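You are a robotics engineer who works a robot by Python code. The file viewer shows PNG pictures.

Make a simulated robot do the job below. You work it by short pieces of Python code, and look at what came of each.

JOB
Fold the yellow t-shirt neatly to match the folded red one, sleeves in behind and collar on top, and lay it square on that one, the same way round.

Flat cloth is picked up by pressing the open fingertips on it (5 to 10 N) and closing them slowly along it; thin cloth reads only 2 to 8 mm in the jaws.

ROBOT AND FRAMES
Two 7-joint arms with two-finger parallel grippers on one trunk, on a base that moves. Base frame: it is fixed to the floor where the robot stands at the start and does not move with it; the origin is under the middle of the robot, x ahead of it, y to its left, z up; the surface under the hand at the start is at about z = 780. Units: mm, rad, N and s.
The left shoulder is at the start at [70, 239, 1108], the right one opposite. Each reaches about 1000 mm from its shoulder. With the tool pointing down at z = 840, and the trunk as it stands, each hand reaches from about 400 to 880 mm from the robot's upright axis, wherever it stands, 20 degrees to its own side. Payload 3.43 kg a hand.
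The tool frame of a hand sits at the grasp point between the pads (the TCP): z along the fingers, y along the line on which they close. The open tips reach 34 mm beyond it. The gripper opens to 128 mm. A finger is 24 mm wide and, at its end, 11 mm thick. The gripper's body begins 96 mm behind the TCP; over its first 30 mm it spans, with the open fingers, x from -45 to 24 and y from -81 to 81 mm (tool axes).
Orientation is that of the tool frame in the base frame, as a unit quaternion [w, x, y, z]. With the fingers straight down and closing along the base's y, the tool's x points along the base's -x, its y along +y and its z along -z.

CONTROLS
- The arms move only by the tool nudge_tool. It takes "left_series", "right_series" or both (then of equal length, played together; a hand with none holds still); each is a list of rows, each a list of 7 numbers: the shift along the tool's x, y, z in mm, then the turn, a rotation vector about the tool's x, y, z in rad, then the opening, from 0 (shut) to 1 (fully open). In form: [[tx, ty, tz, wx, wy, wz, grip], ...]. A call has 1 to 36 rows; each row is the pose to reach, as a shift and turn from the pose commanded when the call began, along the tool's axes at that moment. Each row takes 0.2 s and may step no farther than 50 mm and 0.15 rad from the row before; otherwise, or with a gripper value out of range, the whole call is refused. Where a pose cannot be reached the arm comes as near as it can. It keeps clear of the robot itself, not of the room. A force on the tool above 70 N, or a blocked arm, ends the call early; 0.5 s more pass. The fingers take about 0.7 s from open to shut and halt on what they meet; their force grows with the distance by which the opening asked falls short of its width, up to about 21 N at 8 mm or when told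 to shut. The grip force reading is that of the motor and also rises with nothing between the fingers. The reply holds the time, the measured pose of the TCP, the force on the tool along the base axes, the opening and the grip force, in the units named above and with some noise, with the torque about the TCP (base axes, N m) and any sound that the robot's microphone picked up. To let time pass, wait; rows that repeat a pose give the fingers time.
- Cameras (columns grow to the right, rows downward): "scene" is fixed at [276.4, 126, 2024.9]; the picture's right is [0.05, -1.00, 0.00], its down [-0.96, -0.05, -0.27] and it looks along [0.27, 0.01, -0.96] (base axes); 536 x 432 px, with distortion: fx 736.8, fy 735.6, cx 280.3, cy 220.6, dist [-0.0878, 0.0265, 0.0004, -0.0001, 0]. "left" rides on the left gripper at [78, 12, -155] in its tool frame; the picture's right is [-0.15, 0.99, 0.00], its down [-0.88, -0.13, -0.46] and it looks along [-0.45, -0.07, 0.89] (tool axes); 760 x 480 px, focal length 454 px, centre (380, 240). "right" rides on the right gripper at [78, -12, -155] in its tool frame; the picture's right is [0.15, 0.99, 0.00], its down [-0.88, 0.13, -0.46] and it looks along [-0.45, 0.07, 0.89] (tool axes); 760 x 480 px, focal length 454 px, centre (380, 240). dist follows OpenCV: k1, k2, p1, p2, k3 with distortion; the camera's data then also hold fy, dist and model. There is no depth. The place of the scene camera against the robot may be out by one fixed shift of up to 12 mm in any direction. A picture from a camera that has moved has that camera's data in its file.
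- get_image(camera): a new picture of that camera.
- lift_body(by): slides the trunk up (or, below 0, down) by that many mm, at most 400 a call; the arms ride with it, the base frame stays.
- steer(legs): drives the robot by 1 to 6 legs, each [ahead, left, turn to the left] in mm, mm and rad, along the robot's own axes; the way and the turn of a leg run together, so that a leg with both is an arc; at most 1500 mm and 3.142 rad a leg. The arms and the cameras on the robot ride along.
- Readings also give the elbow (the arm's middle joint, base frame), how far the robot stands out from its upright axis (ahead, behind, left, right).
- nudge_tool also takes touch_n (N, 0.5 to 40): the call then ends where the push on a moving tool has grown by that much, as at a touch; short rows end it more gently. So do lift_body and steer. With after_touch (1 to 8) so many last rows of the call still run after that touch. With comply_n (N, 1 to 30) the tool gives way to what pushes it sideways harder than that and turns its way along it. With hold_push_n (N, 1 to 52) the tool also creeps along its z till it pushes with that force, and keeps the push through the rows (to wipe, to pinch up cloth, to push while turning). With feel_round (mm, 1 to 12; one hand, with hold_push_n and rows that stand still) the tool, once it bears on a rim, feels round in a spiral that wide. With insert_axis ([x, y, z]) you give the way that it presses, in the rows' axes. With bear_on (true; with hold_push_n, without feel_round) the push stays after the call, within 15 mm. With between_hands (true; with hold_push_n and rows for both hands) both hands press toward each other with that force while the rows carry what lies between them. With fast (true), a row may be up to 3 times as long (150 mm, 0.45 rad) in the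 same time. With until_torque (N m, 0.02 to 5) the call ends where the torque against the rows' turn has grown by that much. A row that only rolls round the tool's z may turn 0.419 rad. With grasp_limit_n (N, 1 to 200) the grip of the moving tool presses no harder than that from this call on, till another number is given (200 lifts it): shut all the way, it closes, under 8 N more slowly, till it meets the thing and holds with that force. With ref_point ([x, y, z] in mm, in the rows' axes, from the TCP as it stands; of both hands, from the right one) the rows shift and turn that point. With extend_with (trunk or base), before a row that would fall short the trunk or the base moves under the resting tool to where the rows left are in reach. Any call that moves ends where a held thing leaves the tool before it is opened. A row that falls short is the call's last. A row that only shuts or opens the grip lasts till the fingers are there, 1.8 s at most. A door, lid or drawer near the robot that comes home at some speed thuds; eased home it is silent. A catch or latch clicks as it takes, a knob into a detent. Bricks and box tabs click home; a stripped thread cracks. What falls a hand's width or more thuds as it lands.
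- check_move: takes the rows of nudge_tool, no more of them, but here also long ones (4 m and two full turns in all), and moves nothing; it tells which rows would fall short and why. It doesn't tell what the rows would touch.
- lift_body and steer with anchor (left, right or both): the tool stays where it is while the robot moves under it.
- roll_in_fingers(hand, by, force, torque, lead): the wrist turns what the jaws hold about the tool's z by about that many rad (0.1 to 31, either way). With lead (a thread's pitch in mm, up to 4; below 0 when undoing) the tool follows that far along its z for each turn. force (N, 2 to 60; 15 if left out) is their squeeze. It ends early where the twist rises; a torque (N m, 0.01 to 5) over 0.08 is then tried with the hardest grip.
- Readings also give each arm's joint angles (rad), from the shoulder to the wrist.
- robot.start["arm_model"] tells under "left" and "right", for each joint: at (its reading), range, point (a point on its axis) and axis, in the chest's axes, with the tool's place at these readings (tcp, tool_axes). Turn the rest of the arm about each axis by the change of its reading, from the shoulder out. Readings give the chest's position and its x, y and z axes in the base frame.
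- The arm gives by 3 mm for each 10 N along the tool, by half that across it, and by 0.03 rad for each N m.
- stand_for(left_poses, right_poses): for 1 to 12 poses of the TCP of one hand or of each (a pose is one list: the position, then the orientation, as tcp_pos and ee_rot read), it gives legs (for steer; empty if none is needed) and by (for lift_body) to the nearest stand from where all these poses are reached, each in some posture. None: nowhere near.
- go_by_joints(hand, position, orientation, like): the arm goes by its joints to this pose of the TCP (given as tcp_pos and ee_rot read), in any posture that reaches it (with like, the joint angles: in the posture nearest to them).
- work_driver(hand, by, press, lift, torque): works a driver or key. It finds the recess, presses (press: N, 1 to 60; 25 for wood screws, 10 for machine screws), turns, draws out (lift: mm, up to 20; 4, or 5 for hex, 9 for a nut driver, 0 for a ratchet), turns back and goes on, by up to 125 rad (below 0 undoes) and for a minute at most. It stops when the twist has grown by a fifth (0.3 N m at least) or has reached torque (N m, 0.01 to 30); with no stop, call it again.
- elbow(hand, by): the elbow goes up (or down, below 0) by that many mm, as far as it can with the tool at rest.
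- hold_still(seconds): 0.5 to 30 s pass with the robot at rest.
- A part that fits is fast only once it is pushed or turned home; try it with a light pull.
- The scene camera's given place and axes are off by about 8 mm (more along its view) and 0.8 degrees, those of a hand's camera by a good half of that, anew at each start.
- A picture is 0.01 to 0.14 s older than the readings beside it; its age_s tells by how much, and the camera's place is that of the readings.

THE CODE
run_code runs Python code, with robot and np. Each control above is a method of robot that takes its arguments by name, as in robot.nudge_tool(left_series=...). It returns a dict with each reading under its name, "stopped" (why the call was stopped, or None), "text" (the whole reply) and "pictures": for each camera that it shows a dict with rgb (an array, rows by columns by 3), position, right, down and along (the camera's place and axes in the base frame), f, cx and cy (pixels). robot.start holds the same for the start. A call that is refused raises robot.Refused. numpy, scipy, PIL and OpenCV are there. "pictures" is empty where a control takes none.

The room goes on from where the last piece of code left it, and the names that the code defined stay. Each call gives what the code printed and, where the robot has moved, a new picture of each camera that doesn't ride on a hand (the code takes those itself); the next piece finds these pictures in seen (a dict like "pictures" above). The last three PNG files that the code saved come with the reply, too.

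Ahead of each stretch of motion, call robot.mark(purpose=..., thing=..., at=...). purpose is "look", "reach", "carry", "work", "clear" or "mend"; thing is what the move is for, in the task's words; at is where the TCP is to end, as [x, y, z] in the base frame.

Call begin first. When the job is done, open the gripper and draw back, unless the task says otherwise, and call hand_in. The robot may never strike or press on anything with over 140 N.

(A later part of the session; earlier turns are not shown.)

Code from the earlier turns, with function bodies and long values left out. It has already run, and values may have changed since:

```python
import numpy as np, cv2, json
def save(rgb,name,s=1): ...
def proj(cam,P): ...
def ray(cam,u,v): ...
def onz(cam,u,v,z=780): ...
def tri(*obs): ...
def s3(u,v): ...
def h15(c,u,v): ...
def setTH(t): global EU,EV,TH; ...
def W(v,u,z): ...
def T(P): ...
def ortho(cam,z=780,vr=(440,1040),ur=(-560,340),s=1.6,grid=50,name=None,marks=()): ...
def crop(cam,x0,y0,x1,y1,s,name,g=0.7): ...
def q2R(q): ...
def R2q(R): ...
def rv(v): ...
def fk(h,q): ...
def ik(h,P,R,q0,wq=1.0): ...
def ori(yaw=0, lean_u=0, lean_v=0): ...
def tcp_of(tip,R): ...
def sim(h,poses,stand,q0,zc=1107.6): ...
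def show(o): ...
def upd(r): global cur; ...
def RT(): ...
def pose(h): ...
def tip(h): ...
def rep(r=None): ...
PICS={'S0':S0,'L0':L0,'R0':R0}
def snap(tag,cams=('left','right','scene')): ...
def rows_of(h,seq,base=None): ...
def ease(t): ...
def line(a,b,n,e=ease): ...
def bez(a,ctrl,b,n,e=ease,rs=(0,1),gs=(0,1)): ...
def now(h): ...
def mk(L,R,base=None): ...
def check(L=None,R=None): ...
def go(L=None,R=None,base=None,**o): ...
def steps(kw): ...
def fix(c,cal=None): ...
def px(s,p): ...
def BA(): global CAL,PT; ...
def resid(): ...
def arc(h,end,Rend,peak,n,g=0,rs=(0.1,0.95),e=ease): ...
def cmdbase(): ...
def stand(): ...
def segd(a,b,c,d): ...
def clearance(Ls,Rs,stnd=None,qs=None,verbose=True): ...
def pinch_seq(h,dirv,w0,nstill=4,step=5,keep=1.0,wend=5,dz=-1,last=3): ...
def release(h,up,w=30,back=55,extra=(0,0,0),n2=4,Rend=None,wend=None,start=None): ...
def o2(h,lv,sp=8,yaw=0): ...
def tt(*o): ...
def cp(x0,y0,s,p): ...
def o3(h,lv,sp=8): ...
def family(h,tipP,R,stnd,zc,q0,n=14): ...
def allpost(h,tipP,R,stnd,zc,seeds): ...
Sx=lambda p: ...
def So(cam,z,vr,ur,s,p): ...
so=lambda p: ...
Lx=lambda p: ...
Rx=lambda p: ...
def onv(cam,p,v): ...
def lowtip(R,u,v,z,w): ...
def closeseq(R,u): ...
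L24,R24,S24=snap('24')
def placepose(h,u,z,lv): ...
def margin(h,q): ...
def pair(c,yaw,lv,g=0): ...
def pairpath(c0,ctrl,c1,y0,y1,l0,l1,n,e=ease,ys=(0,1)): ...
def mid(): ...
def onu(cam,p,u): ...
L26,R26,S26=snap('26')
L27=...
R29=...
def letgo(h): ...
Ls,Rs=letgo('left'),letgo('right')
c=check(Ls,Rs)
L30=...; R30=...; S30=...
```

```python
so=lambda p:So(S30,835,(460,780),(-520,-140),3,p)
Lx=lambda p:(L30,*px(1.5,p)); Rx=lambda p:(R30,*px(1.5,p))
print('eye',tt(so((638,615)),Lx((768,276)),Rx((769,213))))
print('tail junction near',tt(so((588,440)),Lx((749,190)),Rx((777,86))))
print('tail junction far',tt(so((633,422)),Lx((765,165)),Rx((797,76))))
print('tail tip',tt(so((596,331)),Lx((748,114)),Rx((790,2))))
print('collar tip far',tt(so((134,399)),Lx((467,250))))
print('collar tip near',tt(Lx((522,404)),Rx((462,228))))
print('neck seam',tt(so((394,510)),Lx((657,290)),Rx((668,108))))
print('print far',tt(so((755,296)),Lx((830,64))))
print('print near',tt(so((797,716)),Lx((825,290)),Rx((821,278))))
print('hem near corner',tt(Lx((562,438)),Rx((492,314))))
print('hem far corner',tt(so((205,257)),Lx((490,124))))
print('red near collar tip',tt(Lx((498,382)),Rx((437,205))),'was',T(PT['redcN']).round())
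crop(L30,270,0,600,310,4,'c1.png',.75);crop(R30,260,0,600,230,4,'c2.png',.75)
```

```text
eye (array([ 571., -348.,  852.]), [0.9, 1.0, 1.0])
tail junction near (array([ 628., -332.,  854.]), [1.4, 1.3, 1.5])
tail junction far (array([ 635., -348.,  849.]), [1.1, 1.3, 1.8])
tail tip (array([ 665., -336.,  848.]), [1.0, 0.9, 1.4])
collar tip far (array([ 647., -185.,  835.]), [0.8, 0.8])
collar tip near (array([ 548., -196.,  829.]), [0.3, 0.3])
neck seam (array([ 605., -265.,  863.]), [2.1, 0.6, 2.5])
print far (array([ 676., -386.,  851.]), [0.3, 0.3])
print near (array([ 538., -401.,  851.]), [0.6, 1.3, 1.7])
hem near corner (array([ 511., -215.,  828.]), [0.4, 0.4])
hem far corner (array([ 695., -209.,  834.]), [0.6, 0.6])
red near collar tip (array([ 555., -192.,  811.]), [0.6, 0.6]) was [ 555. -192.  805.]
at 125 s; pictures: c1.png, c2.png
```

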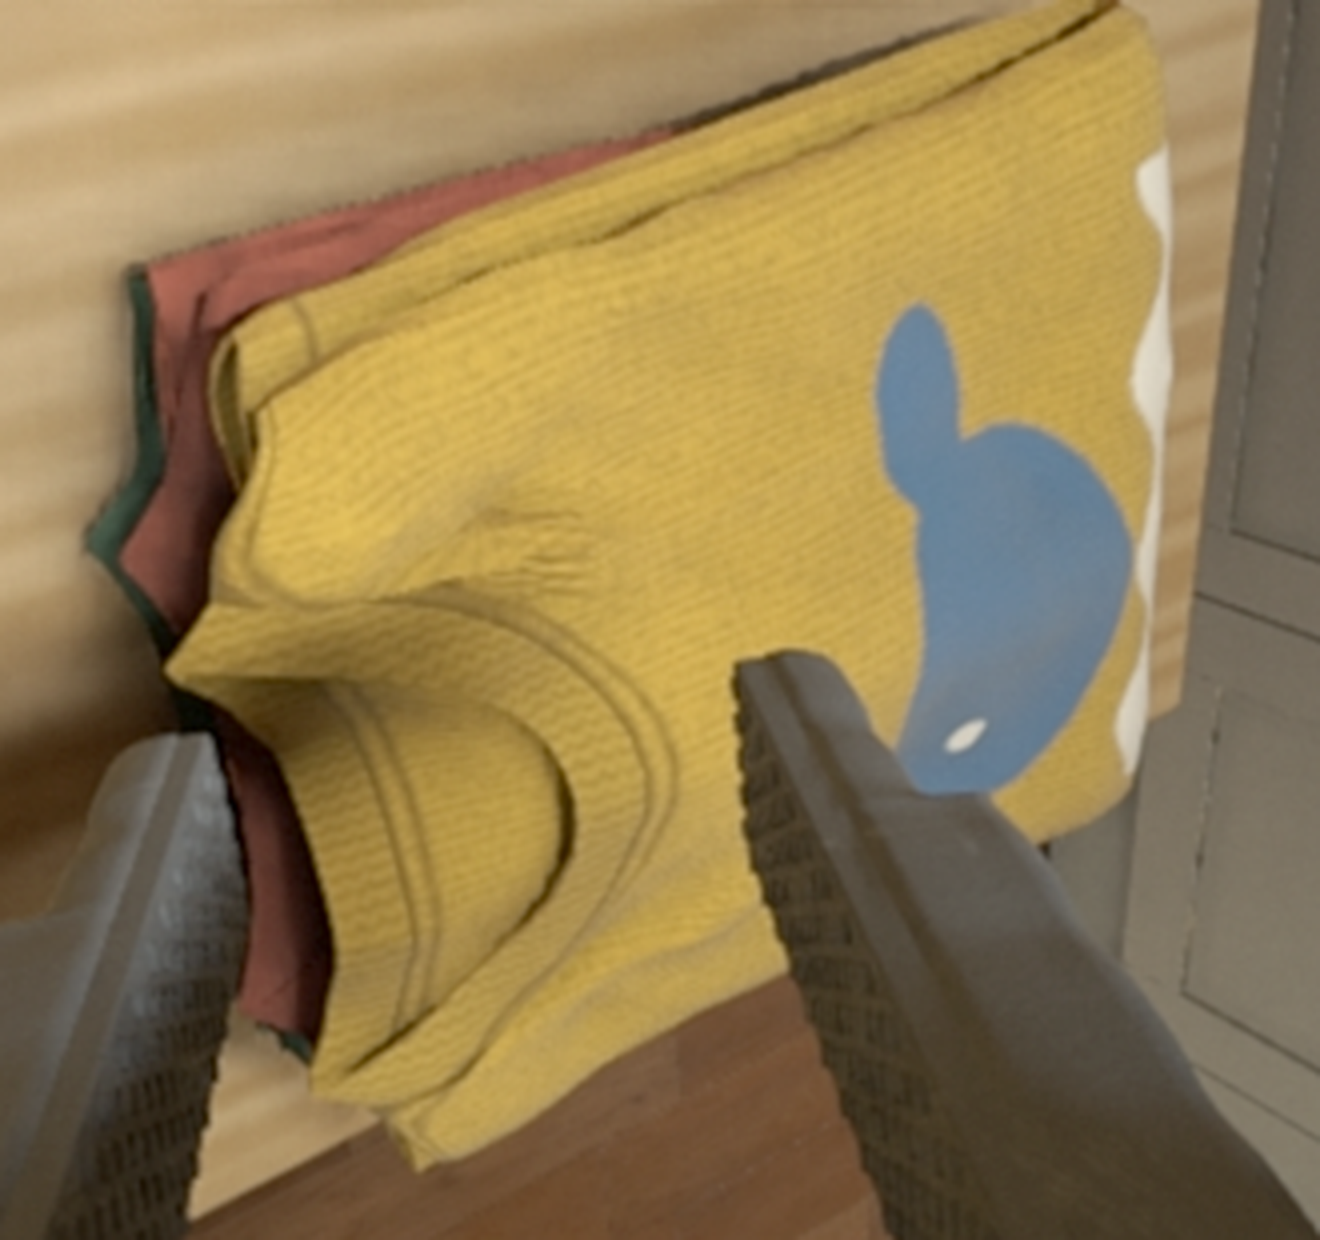

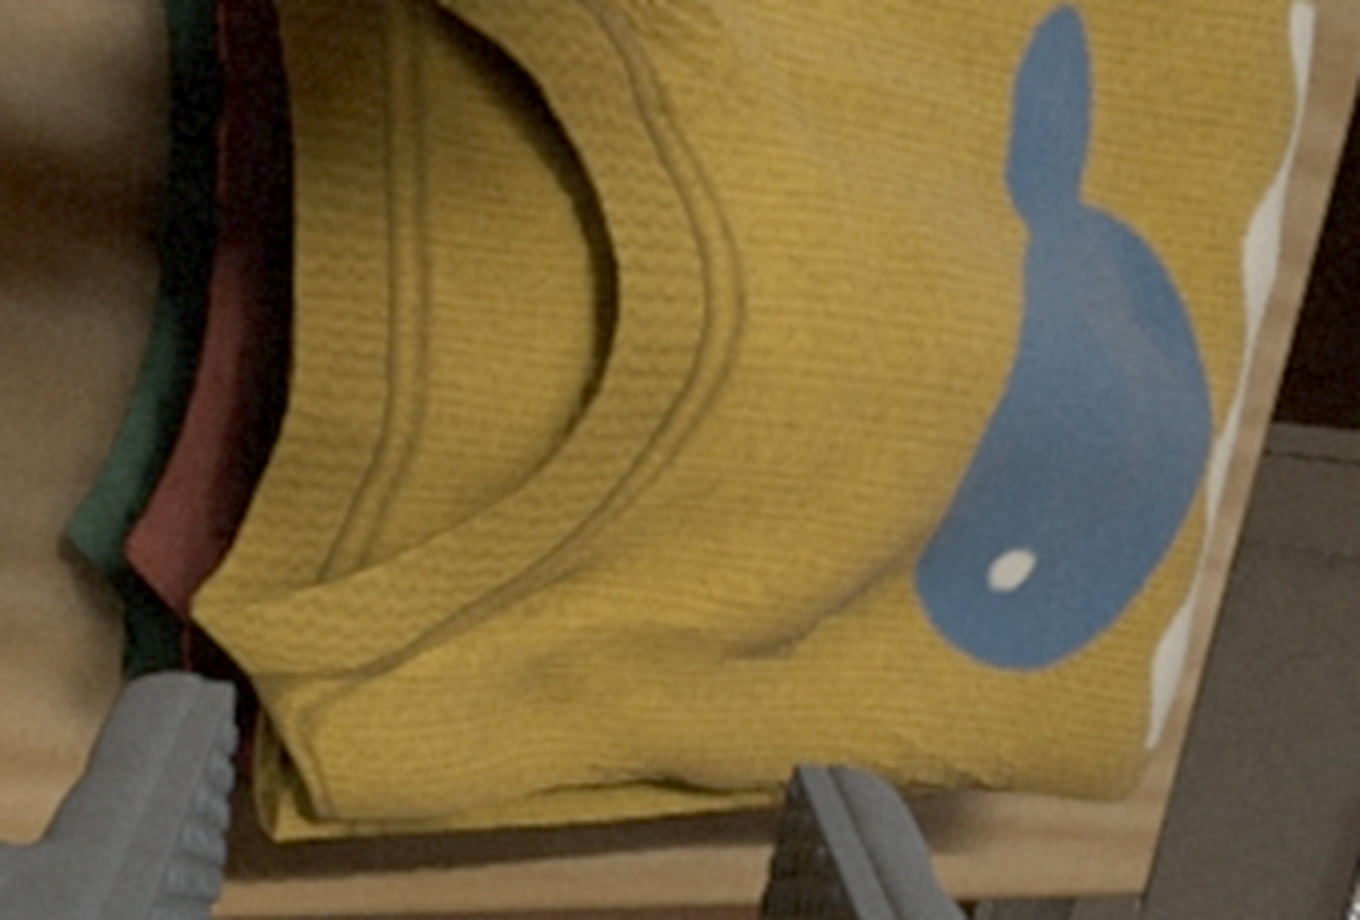

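```python
print('red neck seam',tt(So(S24,810,(400,760),(-480,140),2.3,(938,350)),(L27,*px(1.5,(219,385))),(L26,*px(1.5,(247,150))),(PICS['R0'],*px(1.5,(607,118)))))
from scipy import ndimage as ni
def avg(cam,n=6):
    return np.mean([np.asarray(robot.get_image(camera=cam)['pictures'][cam]['rgb'],float) for i in range(n)],0)
La=dict(fix(L30));La['rgb']=avg('left');Ra=dict(fix(R30));Ra['rgb']=avg('right');Sa=dict(fix(S30));Sa['rgb']=avg('scene')
def hp(c,z):
    g=ortho(c,z=z,vr=(500,720),ur=(-430,-170),s=2,grid=0).astype(float); g=np.log(g[...,:2].mean(-1)+8)
    return ni.gaussian_filter(g,1.0)-ni.gaussian_filter(g,6)
zs=np.arange(820,885,1.5); sc=[]
for z in zs:
    a,b=hp(La,z),hp(Ra,z); f=lambda x:ni.gaussian_filter(x,10)
    sc.append(f(a*b)/np.sqrt(f(a*a)*f(b*b)+1e-12))
sc=np.array(sc); H=zs[sc.argmax(0)]; Q=sc.max(0)
print('u:   ',list(range(-200,-420,-20)))
for v in range(660,520,-20):
    print(v,[int(H[(720-v)*2,(-170-u)*2]) if Q[(720-v)*2,(-170-u)*2]>.45 else None for u in range(-200,-420,-20)])
# silhouette of the chest hump seen from the low right camera while still held
for p in((843,100),(828,160),(800,200)):
    print([onu(R29,px(1.5,p),u).tolist() for u in(-300,-320)])
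```

```text
red neck seam (array([ 602., -265.,  821.]), [3.2, 11.5, 24.3, 17.2])
u:    [-200, -220, -240, -260, -280, -300, -320, -340, -360, -380, -400]
660 [None, None, None, None, None, None, None, None, None, None, None]
640 [None, None, 826, None, None, None, 850, 848, 845, 848, 851]
620 [830, 832, 850, 820, None, None, 862, 857, 847, 850, 820]
600 [830, 833, 851, 856, None, None, 862, 859, None, 856, 854]
580 [833, 839, 845, 850, None, None, None, 850, 850, 850, 842]
560 [826, 839, 842, 872, None, None, None, None, 848, 847, 844]
540 [None, 841, 841, 841, 844, None, None, None, None, 820, None]
[[609.0, -300.0, 871.0], [611.0, -320.0, 865.0]]
[[592.0, -300.0, 871.0], [592.0, -320.0, 865.0]]
[[579.0, -300.0, 866.0], [579.0, -320.0, 860.0]]
at 125 s; pictures: none, as the robot has not moved
```

```python
Ls=line(now('left'),((630,-20,990),o2('left',-15,10,-75),1.0),9); Rs=line(now('right'),((410,-150,990),o2('right',-15,10,-75),1.0),9)
clearance(Ls,Rs); c=check(Ls,Rs)
if 'every row' in c['text']:
    robot.mark(purpose='clear',thing='folded yellow t-shirt on the red one',at=W(*tcp_of(Ls[-1][0],Ls[-1][1])).tolist())
    r=go(Ls,Rs)
    L31,R31,S31=snap('31')
    # red outline measured before the carry, drawn at the yellow shirt's height
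    red=[(698,-212),(656,-192),(606,-203),(555,-192),(517,-216),(524,-405),(608,-412),(694,-406)]
    ortho(fix(S31),z=840,name='o_s.png',ur=(-520,-140),vr=(460,780),s=3,grid=20,marks=red)
    crop(L31,0,0,760,480,1.5,'l.png',.75);crop(R31,0,0,760,480,1.5,'r.png',.75)
```

```text
gap [54, 64, 77, 94, 112, 131, 149, 163, 173] ikerr 0.0 0.0
left_series 9 max step 24.6 0.053
right_series 9 max step 21.5 0.053
CHECK: every row is in reach
stopped: None t 127.0
left tip [630.3 -20.5 990.9] z [-0.1  -0.29 -0.95] y [ 0.25 -0.93  0.26] F [-0.1  0.2  0.2] w 128.0 g 0.0 q [ 1.95  1.09 -1.65  2.04  1.92 -1.42 -1.24]
right tip [ 409.3 -149.9  989.6] z [ 0.24 -0.2  -0.95] y [ 0.25 -0.93  0.26] F [-0.   0.1 -0.6] w 128.0 g 0.0 q [ 1.99  0.2  -1.54  2.19 -1.47  1.55  1.02]
base [-1.9, 123.5, -0.269] chest [1.3, 123.2, 1110.6]
["left joints allow a turn about the tool's z of: [1.745, -4.538]", "right joints allow a turn about the tool's z of: [1.92, -4.014]"]
at 127 s; pictures: scene, o_s.png, l.png, r.png
```

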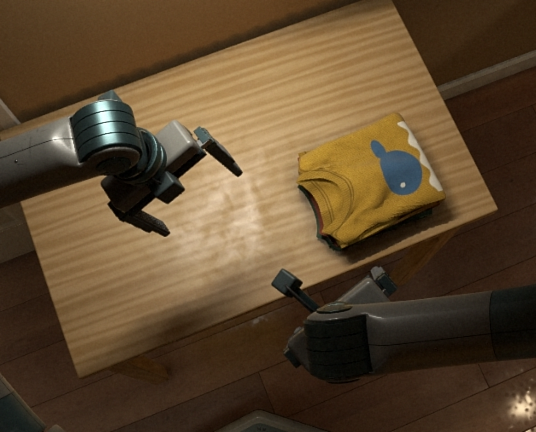

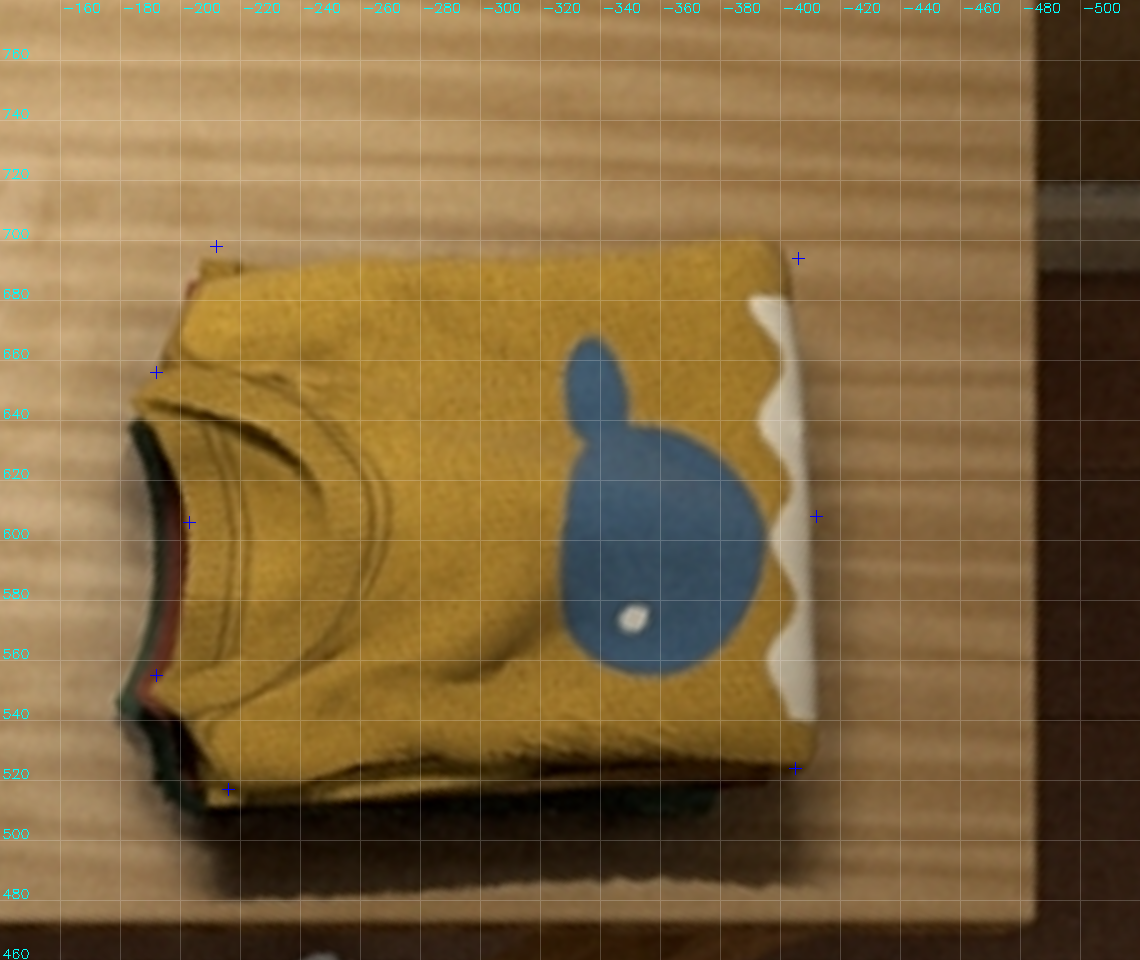

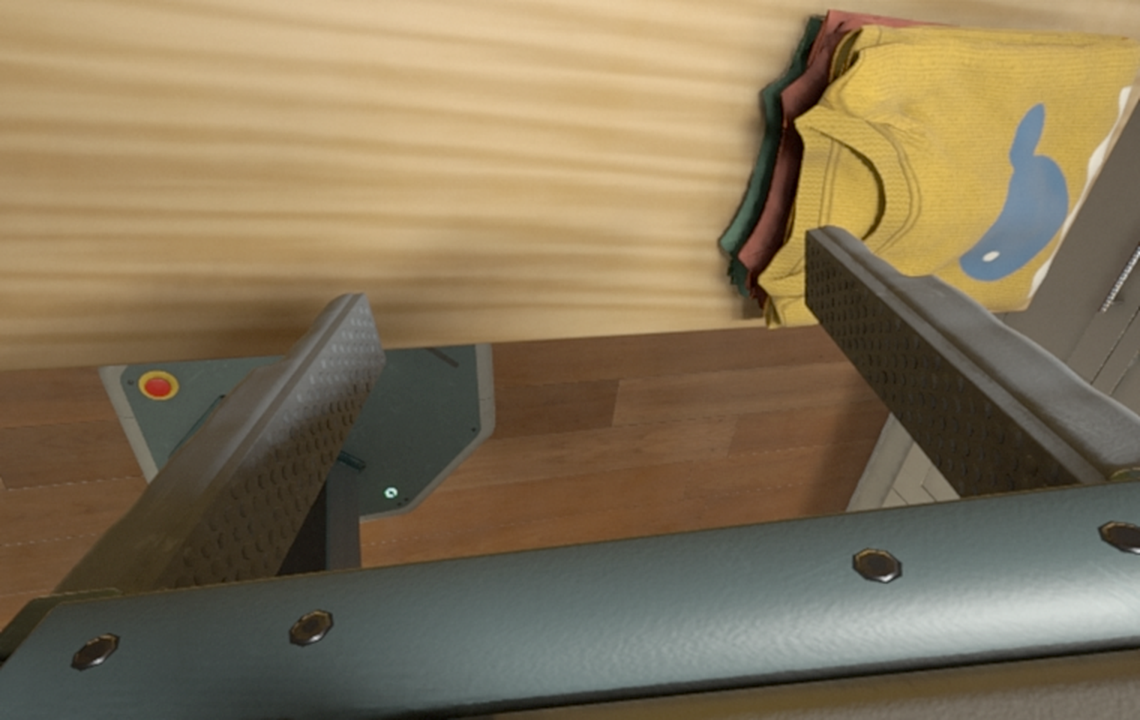

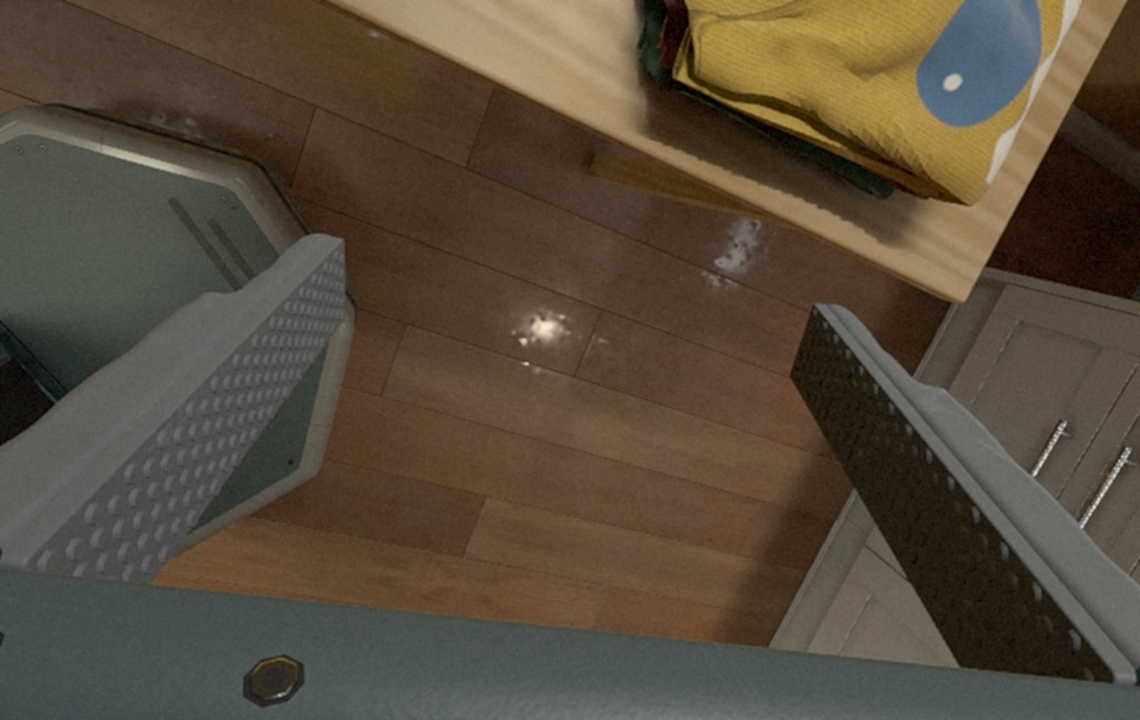

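Request:
hand_in()

```text
Handed in.
```

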